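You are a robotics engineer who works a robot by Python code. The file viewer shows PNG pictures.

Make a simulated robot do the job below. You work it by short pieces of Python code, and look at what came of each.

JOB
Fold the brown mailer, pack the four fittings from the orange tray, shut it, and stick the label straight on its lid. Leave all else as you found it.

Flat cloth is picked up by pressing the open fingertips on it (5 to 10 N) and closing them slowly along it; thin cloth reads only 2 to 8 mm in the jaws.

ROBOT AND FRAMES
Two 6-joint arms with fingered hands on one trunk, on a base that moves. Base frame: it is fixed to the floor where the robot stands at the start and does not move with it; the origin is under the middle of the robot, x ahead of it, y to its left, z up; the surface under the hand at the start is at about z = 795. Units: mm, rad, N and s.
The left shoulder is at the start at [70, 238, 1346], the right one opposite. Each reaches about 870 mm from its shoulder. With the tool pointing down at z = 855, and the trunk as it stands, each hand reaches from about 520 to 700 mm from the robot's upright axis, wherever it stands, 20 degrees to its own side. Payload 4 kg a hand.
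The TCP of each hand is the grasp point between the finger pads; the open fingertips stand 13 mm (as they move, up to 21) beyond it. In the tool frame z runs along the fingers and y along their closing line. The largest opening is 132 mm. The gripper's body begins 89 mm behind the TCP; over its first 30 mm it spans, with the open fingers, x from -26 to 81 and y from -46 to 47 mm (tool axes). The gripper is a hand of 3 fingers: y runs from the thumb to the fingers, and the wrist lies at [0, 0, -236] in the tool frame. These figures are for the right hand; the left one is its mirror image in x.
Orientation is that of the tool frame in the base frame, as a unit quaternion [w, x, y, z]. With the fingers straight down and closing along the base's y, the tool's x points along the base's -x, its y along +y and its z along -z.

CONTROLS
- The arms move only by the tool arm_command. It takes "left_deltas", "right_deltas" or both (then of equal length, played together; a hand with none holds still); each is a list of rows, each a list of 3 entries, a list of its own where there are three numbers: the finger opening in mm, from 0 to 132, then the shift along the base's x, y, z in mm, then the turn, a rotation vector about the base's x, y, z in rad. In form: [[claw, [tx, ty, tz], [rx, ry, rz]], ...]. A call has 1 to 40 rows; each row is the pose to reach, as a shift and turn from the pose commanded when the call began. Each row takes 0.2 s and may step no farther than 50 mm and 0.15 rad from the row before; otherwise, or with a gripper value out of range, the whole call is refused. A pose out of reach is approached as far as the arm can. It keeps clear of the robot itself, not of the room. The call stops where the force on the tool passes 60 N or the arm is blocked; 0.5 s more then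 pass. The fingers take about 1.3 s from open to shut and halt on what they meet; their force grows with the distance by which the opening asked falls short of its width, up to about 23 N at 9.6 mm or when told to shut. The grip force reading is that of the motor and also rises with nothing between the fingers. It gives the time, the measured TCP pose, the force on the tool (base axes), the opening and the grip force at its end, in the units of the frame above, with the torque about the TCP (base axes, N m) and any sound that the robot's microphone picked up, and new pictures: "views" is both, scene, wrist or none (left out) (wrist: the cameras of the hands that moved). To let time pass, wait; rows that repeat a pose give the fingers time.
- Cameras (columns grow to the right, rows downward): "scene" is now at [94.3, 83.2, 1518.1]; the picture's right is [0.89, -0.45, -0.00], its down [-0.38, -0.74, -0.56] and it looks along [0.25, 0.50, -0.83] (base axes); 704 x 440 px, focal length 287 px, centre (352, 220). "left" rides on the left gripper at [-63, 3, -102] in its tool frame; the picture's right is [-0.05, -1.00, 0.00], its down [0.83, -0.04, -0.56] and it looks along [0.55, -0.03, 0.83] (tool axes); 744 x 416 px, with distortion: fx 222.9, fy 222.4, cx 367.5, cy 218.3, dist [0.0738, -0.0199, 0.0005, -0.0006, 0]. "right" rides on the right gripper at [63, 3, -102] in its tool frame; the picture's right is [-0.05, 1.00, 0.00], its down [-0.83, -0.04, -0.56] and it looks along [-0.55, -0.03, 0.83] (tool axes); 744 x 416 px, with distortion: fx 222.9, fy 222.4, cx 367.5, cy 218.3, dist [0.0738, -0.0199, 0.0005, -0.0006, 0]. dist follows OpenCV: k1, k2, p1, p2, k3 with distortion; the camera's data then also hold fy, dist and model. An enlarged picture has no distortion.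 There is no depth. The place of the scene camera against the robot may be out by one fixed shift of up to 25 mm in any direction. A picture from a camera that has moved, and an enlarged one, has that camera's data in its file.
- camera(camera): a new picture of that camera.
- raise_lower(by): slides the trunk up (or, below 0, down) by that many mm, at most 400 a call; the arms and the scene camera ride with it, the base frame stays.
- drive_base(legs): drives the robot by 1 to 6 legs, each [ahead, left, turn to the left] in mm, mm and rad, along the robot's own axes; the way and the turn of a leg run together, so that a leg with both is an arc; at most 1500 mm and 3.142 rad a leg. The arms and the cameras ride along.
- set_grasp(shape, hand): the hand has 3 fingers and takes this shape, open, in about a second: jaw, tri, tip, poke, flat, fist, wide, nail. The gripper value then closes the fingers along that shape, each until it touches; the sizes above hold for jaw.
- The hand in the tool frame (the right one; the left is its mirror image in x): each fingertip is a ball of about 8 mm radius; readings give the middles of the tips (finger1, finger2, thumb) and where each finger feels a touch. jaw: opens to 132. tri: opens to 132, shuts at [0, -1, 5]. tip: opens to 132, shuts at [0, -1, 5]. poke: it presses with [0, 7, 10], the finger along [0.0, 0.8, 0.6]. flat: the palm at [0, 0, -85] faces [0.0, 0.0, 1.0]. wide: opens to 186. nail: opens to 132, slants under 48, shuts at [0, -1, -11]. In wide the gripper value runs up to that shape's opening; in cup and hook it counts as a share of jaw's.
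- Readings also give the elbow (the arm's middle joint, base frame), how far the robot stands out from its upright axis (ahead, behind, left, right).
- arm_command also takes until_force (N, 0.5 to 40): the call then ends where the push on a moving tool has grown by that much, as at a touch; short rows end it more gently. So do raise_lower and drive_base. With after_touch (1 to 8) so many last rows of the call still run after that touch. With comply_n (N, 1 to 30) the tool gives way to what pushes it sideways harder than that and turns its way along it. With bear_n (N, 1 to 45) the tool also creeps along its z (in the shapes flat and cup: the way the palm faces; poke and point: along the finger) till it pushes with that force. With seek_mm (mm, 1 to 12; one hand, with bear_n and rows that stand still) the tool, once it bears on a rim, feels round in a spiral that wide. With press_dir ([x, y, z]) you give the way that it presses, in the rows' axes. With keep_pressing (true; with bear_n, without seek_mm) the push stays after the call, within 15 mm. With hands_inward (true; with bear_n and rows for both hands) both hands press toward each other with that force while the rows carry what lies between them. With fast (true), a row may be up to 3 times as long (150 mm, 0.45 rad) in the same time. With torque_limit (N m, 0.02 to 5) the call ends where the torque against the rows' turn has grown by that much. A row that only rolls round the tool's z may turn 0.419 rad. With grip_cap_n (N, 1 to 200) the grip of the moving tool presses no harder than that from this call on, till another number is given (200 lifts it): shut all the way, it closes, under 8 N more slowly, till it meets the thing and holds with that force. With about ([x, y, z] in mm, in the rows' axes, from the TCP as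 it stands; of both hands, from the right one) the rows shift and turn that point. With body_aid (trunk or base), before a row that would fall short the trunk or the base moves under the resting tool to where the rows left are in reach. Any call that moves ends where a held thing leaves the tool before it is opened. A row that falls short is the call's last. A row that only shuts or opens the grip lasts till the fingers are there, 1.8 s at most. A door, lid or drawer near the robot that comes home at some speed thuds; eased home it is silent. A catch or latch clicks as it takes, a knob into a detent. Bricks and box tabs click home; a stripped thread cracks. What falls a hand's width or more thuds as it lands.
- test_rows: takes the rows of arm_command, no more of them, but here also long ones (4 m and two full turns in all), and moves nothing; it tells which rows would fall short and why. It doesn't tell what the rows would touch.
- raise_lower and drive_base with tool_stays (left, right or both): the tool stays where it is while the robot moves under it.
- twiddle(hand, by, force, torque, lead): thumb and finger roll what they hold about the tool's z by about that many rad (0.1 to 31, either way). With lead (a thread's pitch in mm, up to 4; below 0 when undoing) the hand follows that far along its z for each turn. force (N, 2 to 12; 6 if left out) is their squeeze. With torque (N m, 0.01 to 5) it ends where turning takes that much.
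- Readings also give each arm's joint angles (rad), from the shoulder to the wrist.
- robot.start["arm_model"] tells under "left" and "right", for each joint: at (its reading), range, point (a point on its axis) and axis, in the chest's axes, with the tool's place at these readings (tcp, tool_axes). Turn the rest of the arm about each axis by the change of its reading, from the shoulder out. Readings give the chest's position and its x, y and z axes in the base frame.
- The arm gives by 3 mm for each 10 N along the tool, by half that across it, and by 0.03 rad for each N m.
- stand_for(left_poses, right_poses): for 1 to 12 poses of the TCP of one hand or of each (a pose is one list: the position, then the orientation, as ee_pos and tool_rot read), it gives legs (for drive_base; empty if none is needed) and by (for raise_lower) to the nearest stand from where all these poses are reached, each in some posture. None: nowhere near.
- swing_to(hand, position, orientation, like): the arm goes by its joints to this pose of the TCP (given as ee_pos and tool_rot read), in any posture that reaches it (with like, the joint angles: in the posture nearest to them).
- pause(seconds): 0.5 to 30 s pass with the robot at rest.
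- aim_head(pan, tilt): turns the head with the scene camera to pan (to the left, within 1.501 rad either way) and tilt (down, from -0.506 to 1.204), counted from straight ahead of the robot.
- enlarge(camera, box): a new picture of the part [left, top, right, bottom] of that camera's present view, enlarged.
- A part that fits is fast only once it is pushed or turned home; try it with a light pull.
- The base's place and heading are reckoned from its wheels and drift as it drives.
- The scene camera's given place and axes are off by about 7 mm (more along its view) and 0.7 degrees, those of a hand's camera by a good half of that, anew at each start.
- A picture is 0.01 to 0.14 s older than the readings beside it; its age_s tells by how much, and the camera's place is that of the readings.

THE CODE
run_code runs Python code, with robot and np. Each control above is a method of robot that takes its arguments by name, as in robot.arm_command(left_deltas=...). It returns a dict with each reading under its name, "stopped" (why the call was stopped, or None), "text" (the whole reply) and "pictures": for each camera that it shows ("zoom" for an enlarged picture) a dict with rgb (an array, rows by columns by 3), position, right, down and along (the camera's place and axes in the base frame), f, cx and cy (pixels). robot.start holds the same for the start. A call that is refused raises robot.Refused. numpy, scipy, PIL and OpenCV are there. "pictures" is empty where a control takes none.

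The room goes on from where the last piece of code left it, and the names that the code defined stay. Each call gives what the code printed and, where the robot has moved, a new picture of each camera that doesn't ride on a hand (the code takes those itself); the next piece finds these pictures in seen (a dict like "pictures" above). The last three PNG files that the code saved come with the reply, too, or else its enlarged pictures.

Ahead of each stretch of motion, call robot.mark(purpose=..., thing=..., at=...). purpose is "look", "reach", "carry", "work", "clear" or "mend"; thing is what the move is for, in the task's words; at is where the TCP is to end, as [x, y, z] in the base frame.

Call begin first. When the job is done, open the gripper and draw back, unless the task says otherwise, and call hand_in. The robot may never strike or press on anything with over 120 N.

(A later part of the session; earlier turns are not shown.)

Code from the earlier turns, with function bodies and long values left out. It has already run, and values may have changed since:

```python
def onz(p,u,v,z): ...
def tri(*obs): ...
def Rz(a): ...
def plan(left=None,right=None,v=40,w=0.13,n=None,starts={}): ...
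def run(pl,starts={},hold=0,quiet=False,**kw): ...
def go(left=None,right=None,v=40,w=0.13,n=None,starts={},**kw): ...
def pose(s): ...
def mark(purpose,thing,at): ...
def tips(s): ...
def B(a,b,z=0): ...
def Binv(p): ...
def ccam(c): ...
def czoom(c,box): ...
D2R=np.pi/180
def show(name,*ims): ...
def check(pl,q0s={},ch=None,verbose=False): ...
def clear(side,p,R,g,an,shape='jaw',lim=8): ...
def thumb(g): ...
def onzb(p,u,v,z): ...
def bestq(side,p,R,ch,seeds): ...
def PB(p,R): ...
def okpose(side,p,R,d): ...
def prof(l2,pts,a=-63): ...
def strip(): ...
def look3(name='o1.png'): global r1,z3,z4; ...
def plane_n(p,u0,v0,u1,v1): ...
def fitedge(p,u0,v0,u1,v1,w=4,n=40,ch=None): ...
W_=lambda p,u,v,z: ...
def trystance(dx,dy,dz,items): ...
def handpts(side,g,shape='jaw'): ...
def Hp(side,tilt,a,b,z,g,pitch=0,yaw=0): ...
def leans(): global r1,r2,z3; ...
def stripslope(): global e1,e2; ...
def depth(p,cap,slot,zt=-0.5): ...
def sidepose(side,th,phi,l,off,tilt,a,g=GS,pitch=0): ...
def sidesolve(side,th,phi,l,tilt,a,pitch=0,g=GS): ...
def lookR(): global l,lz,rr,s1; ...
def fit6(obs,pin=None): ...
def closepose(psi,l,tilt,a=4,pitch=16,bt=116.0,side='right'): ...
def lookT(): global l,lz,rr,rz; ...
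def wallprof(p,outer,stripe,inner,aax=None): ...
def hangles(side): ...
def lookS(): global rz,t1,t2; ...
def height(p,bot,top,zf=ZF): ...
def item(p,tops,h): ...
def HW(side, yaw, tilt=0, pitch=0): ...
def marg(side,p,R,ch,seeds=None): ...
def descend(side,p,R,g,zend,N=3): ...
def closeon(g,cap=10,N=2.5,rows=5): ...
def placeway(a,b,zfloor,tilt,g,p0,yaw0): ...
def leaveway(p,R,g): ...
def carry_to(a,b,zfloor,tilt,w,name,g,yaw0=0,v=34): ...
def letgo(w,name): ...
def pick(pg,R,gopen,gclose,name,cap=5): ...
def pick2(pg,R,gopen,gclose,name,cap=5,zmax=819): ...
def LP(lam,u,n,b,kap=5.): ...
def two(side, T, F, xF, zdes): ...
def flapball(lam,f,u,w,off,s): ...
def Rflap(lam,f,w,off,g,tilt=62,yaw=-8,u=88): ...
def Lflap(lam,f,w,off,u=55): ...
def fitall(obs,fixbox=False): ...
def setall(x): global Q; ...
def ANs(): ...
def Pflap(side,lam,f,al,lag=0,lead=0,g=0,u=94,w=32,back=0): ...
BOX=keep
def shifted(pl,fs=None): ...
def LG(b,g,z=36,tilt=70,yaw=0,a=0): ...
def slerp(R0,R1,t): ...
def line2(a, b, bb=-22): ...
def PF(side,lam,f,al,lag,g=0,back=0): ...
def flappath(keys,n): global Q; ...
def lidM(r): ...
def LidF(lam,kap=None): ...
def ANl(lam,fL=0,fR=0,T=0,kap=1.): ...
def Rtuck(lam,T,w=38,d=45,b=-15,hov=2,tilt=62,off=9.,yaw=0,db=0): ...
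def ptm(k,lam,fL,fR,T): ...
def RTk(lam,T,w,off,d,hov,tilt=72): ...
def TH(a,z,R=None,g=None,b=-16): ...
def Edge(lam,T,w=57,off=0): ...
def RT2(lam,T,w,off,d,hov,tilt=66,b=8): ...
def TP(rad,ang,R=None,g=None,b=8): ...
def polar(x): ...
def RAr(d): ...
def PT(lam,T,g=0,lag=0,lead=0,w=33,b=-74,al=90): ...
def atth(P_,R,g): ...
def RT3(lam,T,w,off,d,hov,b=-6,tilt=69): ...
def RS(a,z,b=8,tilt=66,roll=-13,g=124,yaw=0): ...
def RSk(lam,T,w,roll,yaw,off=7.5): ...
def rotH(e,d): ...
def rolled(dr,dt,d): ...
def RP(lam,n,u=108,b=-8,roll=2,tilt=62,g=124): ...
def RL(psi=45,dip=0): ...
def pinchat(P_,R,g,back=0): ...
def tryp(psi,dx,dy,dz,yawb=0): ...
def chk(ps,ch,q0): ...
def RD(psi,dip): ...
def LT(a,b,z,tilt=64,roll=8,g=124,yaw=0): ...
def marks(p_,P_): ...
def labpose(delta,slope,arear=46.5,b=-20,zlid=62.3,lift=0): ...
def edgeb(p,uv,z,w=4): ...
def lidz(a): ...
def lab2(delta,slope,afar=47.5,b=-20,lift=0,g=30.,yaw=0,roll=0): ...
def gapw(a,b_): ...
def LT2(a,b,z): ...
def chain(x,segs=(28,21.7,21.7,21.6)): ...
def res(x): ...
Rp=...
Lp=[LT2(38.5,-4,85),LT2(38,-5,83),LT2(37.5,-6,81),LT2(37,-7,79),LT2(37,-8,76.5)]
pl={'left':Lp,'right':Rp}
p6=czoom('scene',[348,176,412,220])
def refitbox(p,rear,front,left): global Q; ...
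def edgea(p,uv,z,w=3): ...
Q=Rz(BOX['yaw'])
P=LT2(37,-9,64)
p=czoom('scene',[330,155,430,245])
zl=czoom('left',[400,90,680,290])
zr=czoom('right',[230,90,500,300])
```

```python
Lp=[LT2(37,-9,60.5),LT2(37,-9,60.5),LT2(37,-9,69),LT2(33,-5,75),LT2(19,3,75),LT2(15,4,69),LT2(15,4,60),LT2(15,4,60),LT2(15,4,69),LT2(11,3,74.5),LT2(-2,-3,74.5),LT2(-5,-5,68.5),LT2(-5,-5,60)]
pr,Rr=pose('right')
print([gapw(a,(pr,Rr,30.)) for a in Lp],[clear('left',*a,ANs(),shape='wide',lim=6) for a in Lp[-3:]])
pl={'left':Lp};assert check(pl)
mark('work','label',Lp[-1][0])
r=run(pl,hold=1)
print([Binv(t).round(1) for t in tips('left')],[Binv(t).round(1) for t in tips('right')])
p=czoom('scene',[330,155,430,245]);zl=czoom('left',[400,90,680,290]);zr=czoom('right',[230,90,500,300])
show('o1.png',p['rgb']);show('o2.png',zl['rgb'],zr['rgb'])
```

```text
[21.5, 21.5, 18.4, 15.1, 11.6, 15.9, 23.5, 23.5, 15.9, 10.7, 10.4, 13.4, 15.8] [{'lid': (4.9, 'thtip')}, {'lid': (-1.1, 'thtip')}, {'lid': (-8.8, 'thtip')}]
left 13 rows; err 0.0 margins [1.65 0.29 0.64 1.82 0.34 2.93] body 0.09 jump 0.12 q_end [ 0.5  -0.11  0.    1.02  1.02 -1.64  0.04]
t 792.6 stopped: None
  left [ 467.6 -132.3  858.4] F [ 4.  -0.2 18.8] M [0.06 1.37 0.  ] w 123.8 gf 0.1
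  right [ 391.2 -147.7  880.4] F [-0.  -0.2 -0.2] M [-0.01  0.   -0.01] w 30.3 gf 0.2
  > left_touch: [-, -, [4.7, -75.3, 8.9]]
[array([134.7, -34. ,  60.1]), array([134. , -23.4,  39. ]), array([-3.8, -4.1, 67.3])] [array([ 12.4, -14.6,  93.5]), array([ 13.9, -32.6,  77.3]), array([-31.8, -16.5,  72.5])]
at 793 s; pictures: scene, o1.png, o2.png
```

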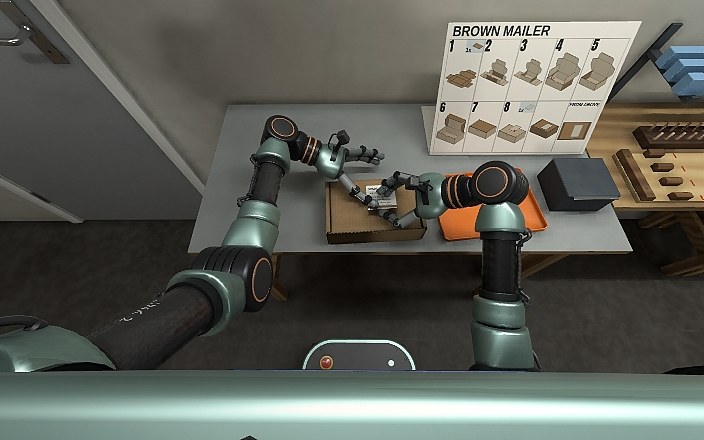

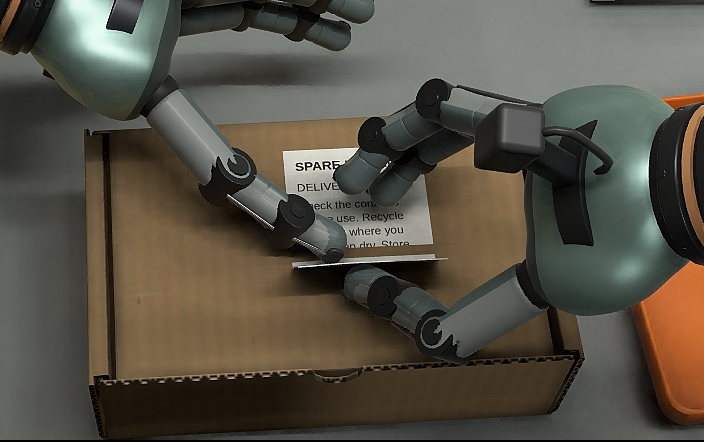

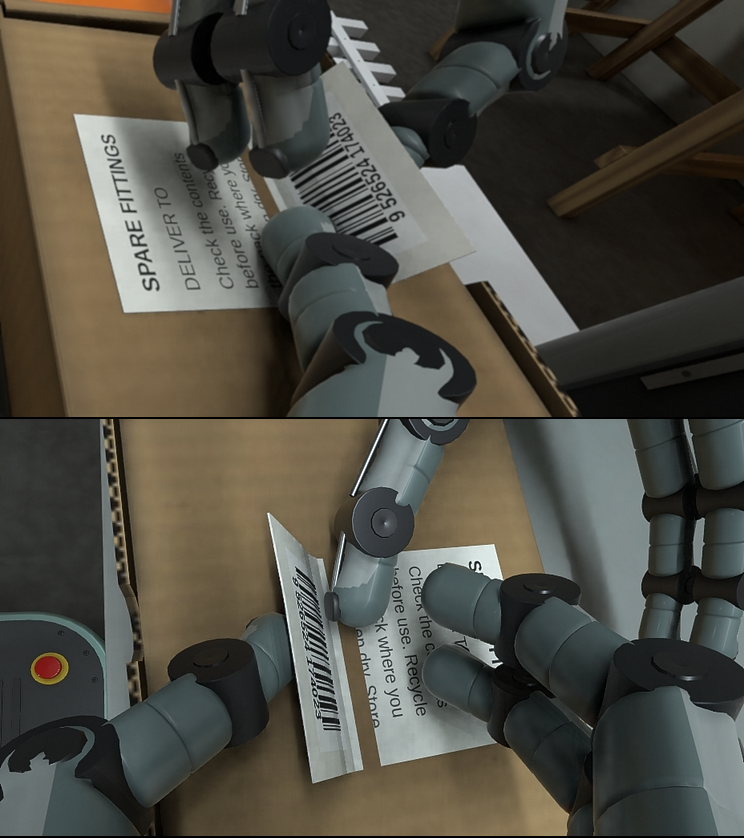

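```python
pr,Rr=pose('right')
Rp=[(pr+Q@np.array(d,float),Rr,g) for d,g in(([-2,0,2],36.),([-4,-1,5],43.),([-6,-3,9],50.),([-7,-7,15],57.),([-8,-12,23],64.))]
pL=(*pose('left'),124)
for P in Rp: print(Binv(P[0]+P[1]@thumb(P[2])).round(1),gapw(pL,P),clear('right',*P,ANs(),shape='wide',lim=8))
pl={'right':Rp};assert check(pl)
mark('clear','label',Rp[-1][0])
r=run(pl,until_force=5)
p=czoom('scene',[330,155,430,245]);zl=czoom('left',[400,90,680,290]);zr=czoom('right',[200,90,500,330])
show('o1.png',p['rgb']);show('o2.png',zl['rgb'],zr['rgb'])
```

```text
[-36.5 -16.2  73.9] 18.6 {'lid': (5.3, 'thtip')}
[-41.8 -16.7  75.9] 22.9 {'lid': (7.5, 'thtip')}
[-47.1 -18.2  78.9] 27.9 {}
[-51.4 -21.7  83.9] 35.9 {}
[-55.7 -26.1  90.9] 45.3 {}
right 5 rows; err 0.0 margins [1.12 0.28 0.44 2.15 0.34 2.83] body 0.037 jump 0.03 q_end [-0.02 -0.07  0.    2.07  0.71 -1.67  0.17]
t 795.0 stopped: None
  left [ 465.5 -132.4  857.1] F [ 2.1  0.6 18.6] M [ 0.04  1.37 -0.03] w 123.5 gf 0.1
  right [ 383.3 -162.2  902. ] F [-0.3  0.9  0. ] M [ 0.    0.02 -0.01] w 62.7 gf 0.1
  > left_touch: [-, -, [5.4, -74.1, 9.9]]
at 795 s; pictures: scene, o1.png, o2.png
```

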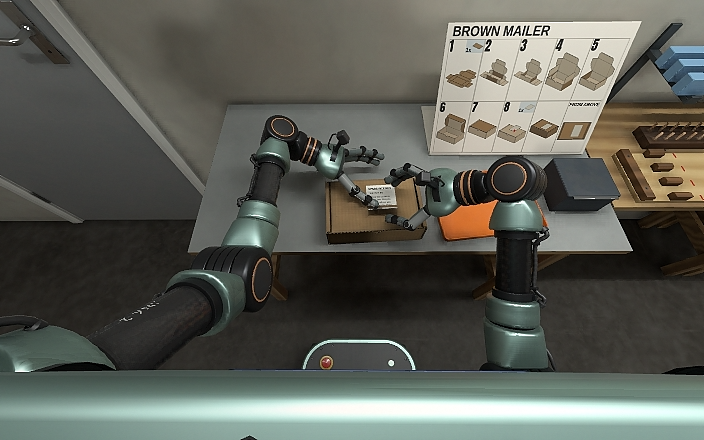

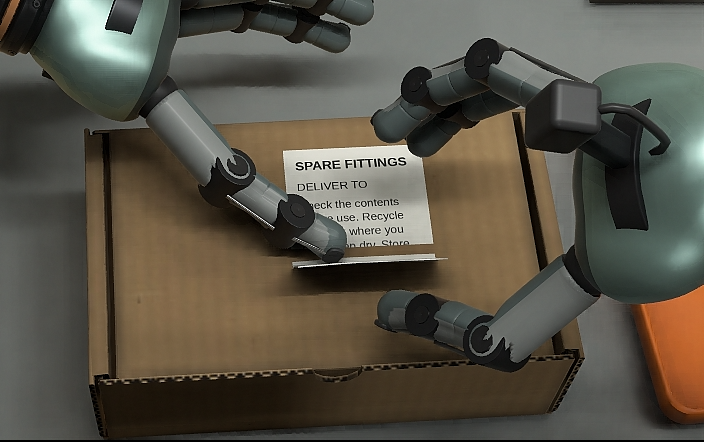

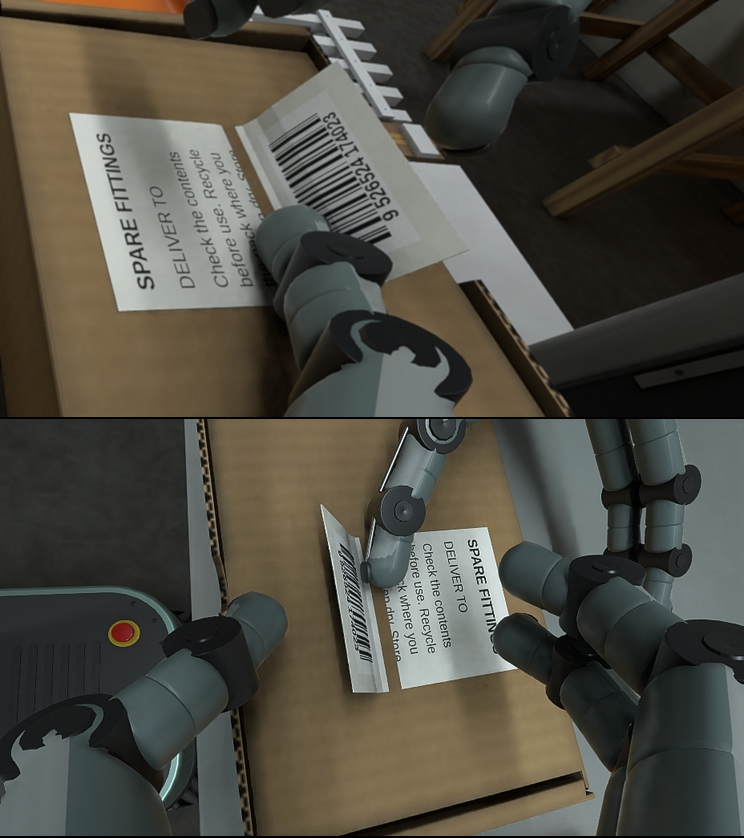

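```python
BOX['c']=B(-2.0,-1.2,0)
pr,Rr=pose('right')
hb=onzb(zl,237,126,60.7);print('hinge',hb)
Lp=[LT2(-3,-5,69),LT2(-3,-8,77),LT2(-9,-13,82),LT2(-18,-17,83),LT2(-26,-19,80),LT2(-31,-19,75),LT2(-33,-19,70),LT2(-33,-19,66),LT2(-33,-19,62.5),LT2(-33,-19,62.5)]
Rend=(np.array([385,-300,1005.]),Rr,124.)
Rp=plan(right=[(pr+[-3,-30,32],Rr,85.),Rend],n=6)['right'];Rp+=[Rp[-1]]*4
for a,b_ in zip(Lp,Rp): print(gapw(a,b_),clear('left',*a,ANs(),shape='wide',lim=14),clear('right',*b_,ANs(),shape='wide',lim=14))
pl={'left':Lp,'right':Rp};assert check(pl)
mark('work','label',Lp[-1][0])
r=run(pl)
print([Binv(t).round(1) for t in tips('left')])
p=czoom('scene',[330,155,430,245]);zl=czoom('left',[400,90,680,290])
show('o1.png',p['rgb']);show('o2.png',zl['rgb'])
```

```text
hinge [ -9.07 -52.45  60.7 ]
67.3 {'lid': (-0.6, 'thtip')} {}
86.0 {'lid': (7.4, 'thtip')} {}
101.2 {'lid': (12.5, 'thtip')} {}
119.2 {'lid': (13.7, 'thtip')} {}
143.0 {'lid': (10.9, 'thtip')} {}
171.6 {'lid': (6.0, 'thtip')} {}
173.9 {'lid': (1.1, 'thtip')} {}
176.3 {'lid': (-2.9, 'thtip')} {}
178.5 {'K': (12.4, 'f1prox'), 'lid': (-6.4, 'thtip')} {}
178.5 {'K': (12.4, 'f1prox'), 'lid': (-6.4, 'thtip')} {}
left 10 rows; err 0.0 margins [1.55 0.24 1.01 1.85 0.32 2.87] body 0.009 jump 0.05 q_end [ 0.4  -0.16  0.    1.18  0.97 -1.66  0.09]
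right 10 rows; err 0.0 margins [1.15 0.45 0.36 1.38 0.33 2.52] body 0.209 jump 0.16 q_end [ 0.07  0.8   0.    2.14  1.48 -1.38  0.49]
t 797.8 stopped: None
  left [ 438.8 -152.7  858.8] F [ 5.9 -1.4 21.3] M [0.03 1.69 0.05] w 123.3 gf 0.2
  right [ 384.8 -297.8 1007.2] F [ 0.   0.2 -0.4] M [ 0.   -0.03 -0.01] w 124.5 gf 0.0
  > left_touch: [-, -, [4.4, -75.9, 10.0]]
[array([106.7, -51.4,  61.4]), array([106.3, -40.8,  40.4]), array([-30. , -21.6,  66.5])]
at 798 s; pictures: scene, o1.png, o2.png
```

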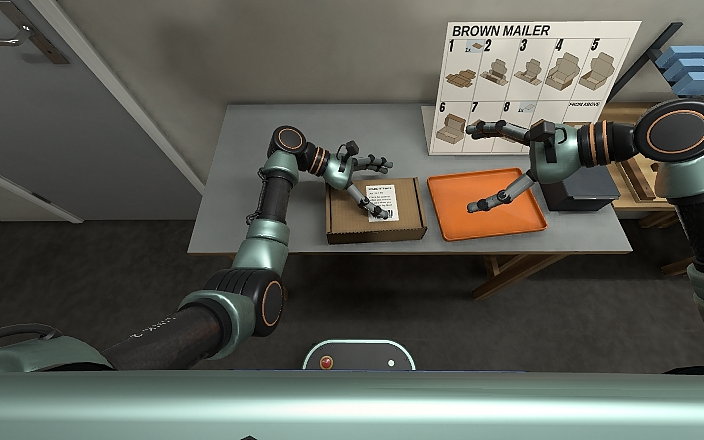

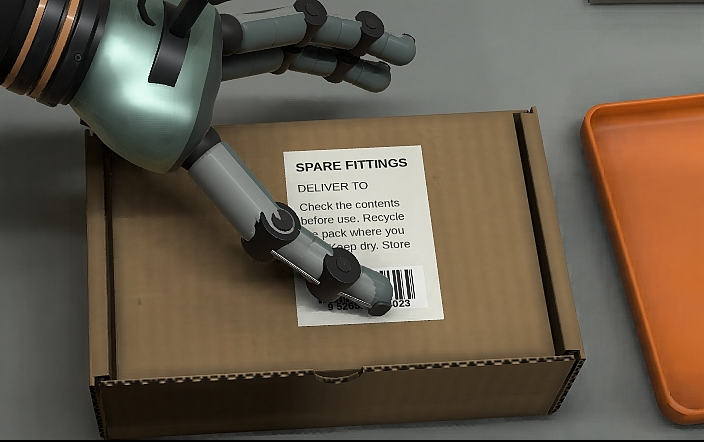

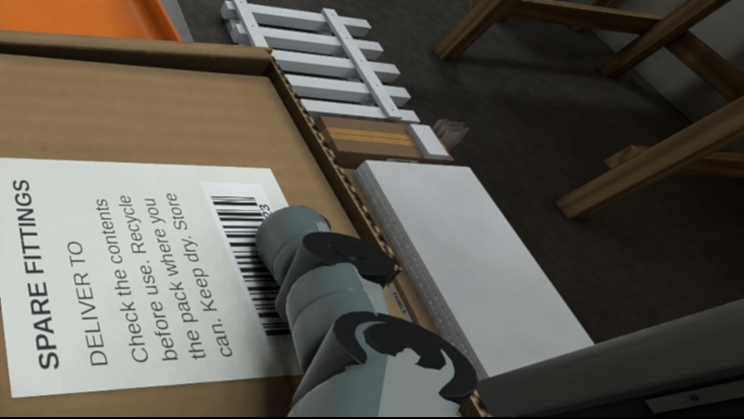

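```python
pl0,Rl0=pose('left')
Lp=[(pl0+d,Rl0,124.) for d in np.array([[0,0,6],[0,2,18],[2,12,34],[6,30,52.]])]
for a in Lp: print(clear('left',*a,ANs(),shape='wide',lim=14))
pl={'left':Lp};assert check(pl)
mark('clear','label',Lp[-1][0])
r=run(pl)
p=czoom('scene',[330,155,430,245]);p6=czoom('scene',[352,176,416,226]);zl=czoom('left',[360,100,620,290]);fr=ccam('right')
show('o1.png',p['rgb'],p6['rgb']);show('o2.png',zl['rgb'],fr['rgb'])
```

```text
{'lid': (3.7, 'thtip')}
{}
{}
{}
left 4 rows; err 0.0 margins [1.55 0.23 1.17 1.81 0.24 2.77] body 0.008 jump 0.05 q_end [ 0.42 -0.11  0.    1.33  1.05 -1.76  0.24]
t 799.7 stopped: None
  left [ 443.  -122.   899.4] F [ 0.3  0.9 -0.4] M [-0.01 -0.03 -0.01] w 123.7 gf 0.1
  right [ 385.7 -296.4 1007.6] F [ 0.6  0.2 -0.1] M [-0.01 -0.02  0.  ] w 124.5 gf 0.0
at 800 s; pictures: scene, o1.png, o2.png
```

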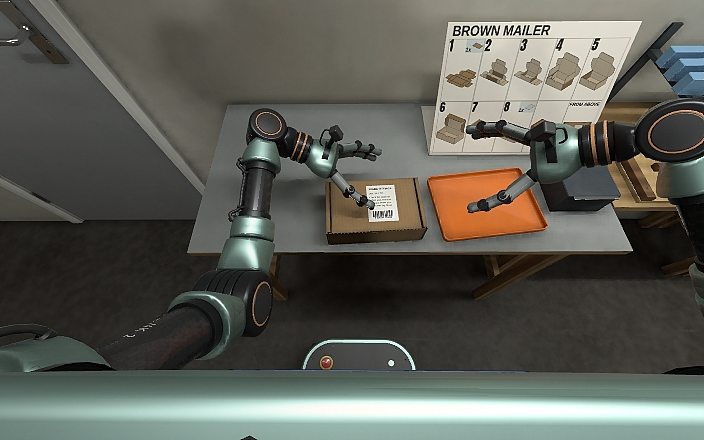

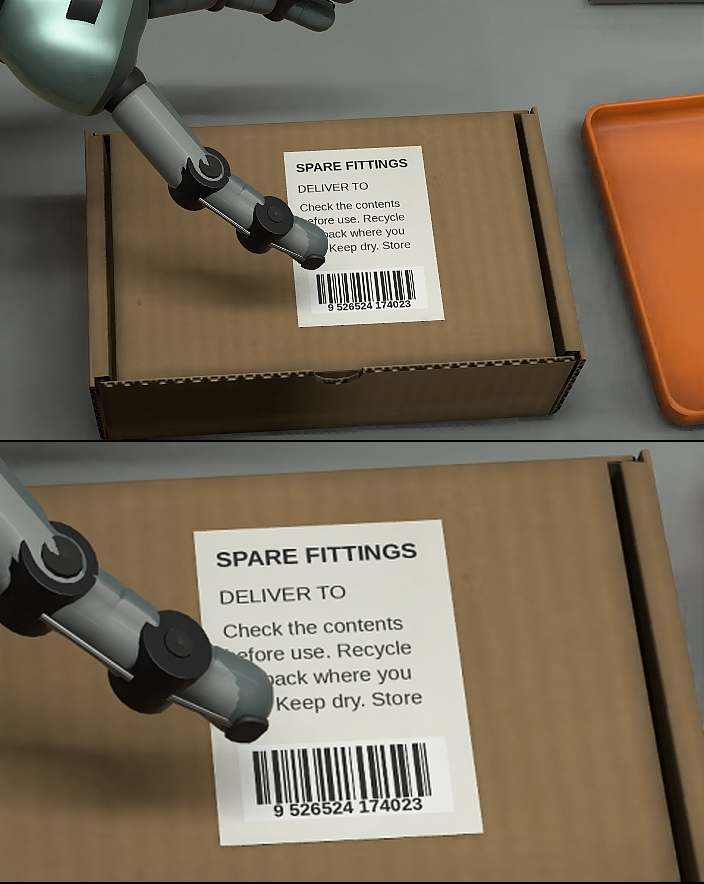

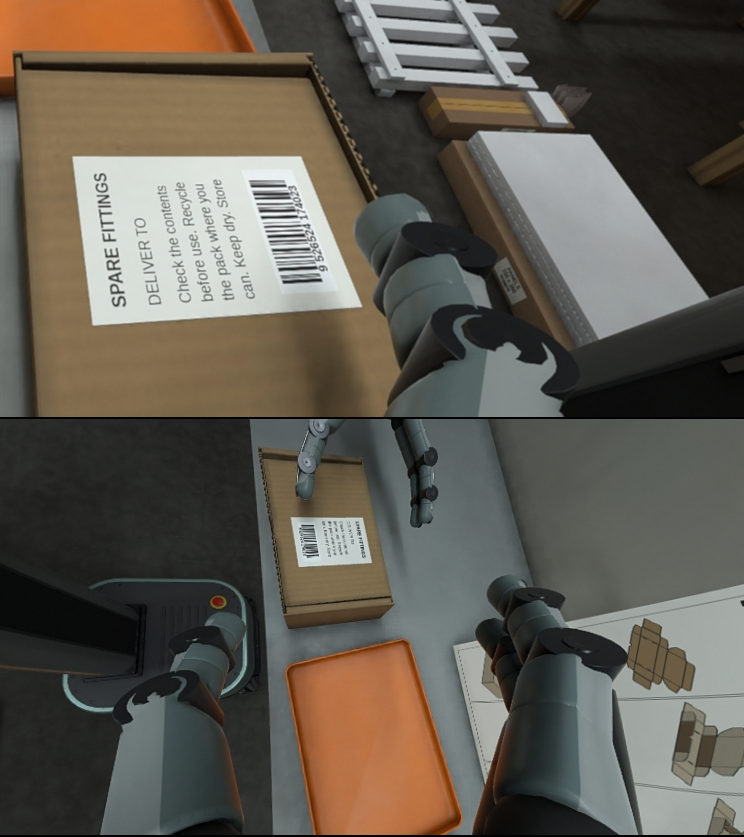

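```python
print('box rear',edgeb(p,(200,126,505,112),62.5))
print('lab far',edgeb(p6,(200,89,436,77),62.1,w=3))
print('lab front',edgeb(p6,(226,403,478,391),60,w=3))
print('lab right',edgea(p6,(442,85,481,384),61))
cs={'BL':((p6,194,531-442),(zl,92,325)),'BR':((p6,441,519-442),(zl,72,156)),'FL':((p6,220,845-442),(zl,361,307)),'FR':((p6,483,832-442),(zl,301,156))}
for k,o in cs.items():
    X,e=tri(*o);print(k,Binv(X).round(1),e)
print('front bottom corners W',onz(p,103,437,796).round(1),onz(p,551,414,796).round(1))
zr=czoom('right',[230,10,430,230]);zf=czoom('scene',[318,215,438,262]);zl4=czoom('left',[440,105,520,170])
show('o1.png',zr['rgb'],zl4['rgb']);show('o2.png',zf['rgb'],czoom('scene',[480,80,640,170])['rgb'])
```

```text
box rear (array([65.9, 52.7, 62.5]), array([ 65.8, -95. ,  62.5]), np.float64(-0.02), np.float64(0.15), array([200. , 126.4, 504.9, 110.6]))
lab far (array([48.9, 12.1, 62.1]), array([ 48.6, -50.7,  62.1]), np.float64(-0.3), np.float64(0.16), array([200. ,  88.7, 436. ,  77.3]))
lab front (array([-43.3,  13.2,  60. ]), array([-43.7, -49.8,  60. ]), np.float64(-0.38), np.float64(0.17), array([226. , 403.4, 478. , 390.9]))
lab right (array([ 46.8, -52.2,  61. ]), array([-42.3, -50.9,  61. ]), np.float64(-0.86), np.float64(0.11))
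BL [49.8 11.8 62.4] [2.0, 2.0]
BR [ 49.1 -53.1  63.8] [1.9, 1.9]
FL [-41.9  12.6  59. ] [2.0, 2.0]
FR [-42.3 -52.9  59.8] [2.0, 2.0]
front bottom corners W [325.9 -22.1 796. ] [ 338.1 -237.7  796. ]
at 800 s; pictures: o1.png, o2.png
```

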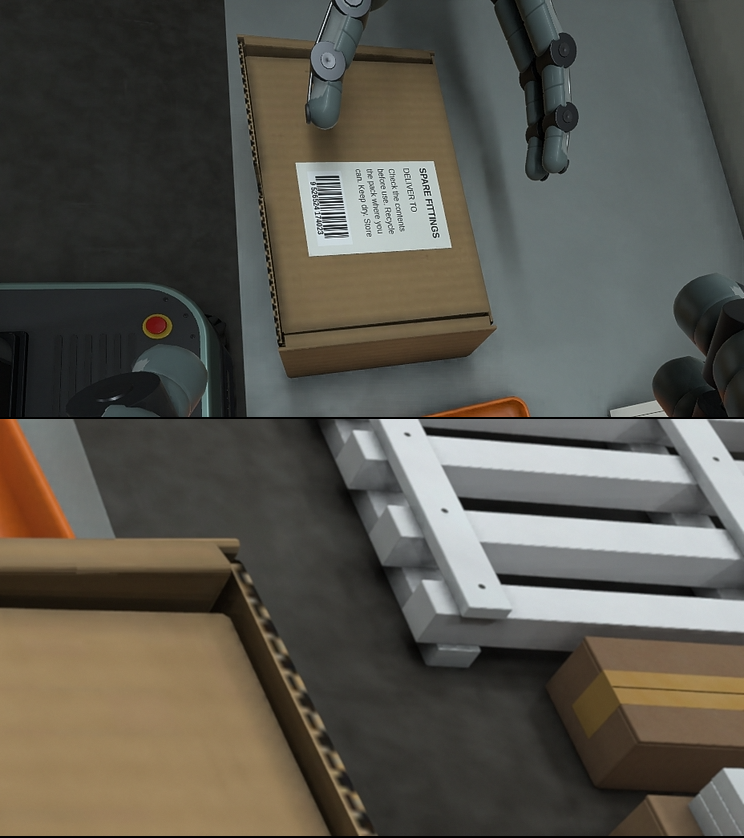

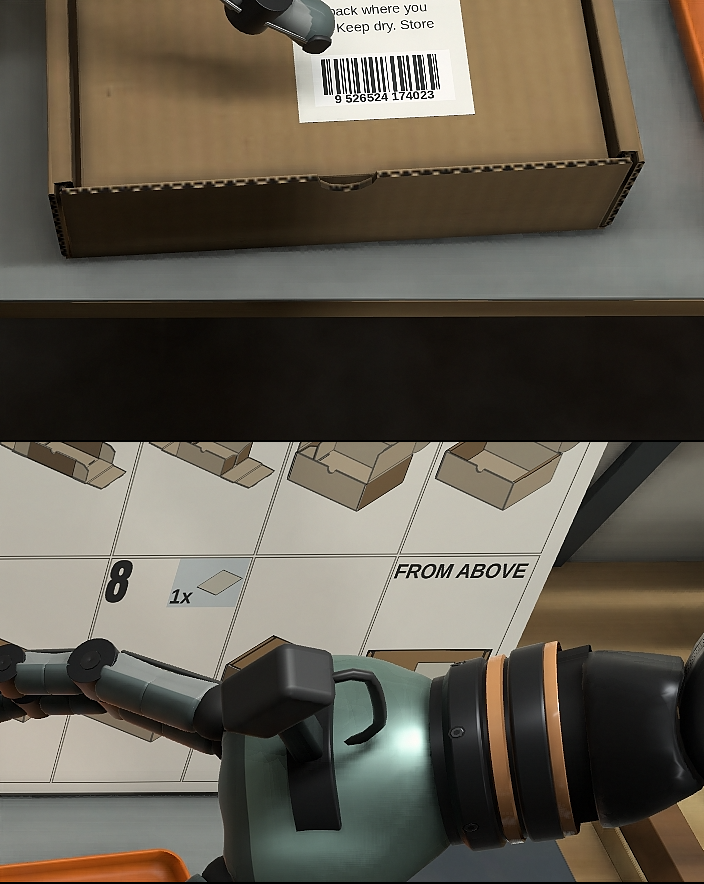

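```python
pl0,Rl0=pose('left')
Lend=(np.array([470,20,1000.]),Rl0,124.)
pl=plan(left=[(pl0+[10,45,45],Rl0,124.),Lend],n=6);assert check(pl)
mark('clear','brown mailer',Lend[0])
r=run(pl)
p=czoom('scene',[315,160,445,255]);full=ccam('scene')
show('o1.png',p['rgb']);show('o2.png',ccam('left')['rgb'],czoom('scene',[410,130,640,260])['rgb'])
print(r['left_grip_width'],r['right_grip_width'])
```

```text
left 6 rows; err 0.0 margins [1.57 0.34 1.08 1.45 0.12 2.64] body 0.117 jump 0.07 q_end [ 0.56  0.24  0.    1.4   1.41 -1.89  0.36]
t 801.5 stopped: None
  left [470.9  22.1 999.8] F [ 0.   0.2 -0.2] M [ 0.    0.01 -0.02] w 123.7 gf 0.0
  right [ 385.6 -296.1 1007.4] F [-0.  -0.1 -0.6] M [-0.03 -0.03 -0.02] w 124.5 gf 0.0
123.7 124.5
at 802 s; pictures: scene, o1.png, o2.png
```

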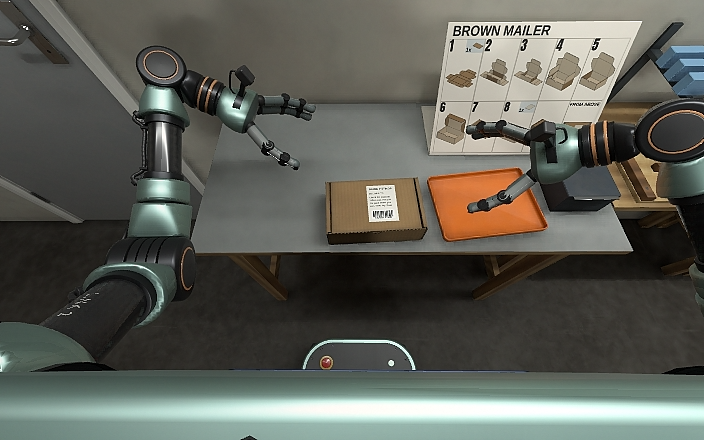

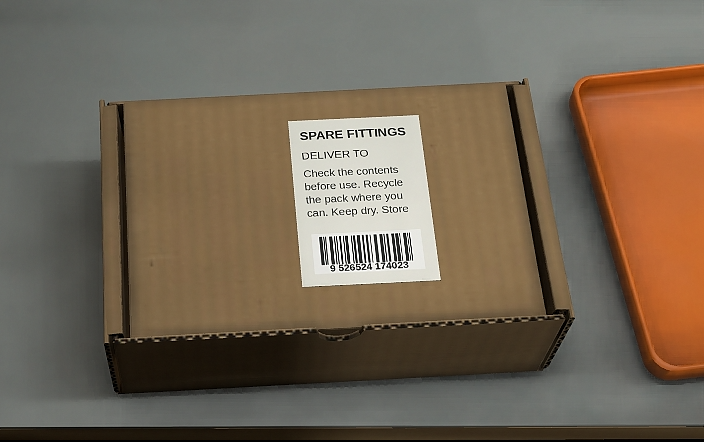

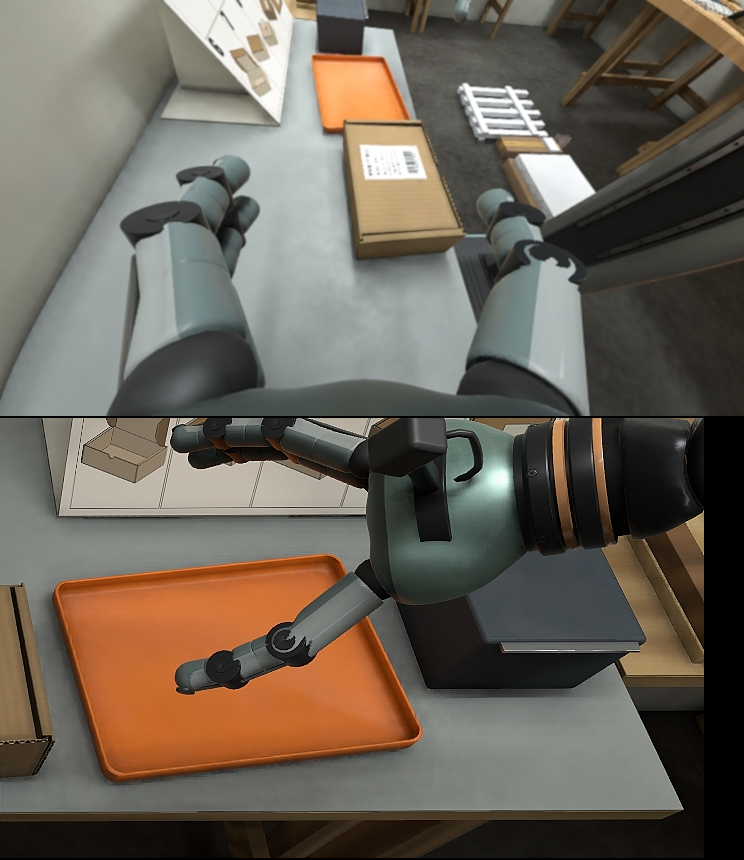

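Request:
hand_in()

```text
Handed in.
```

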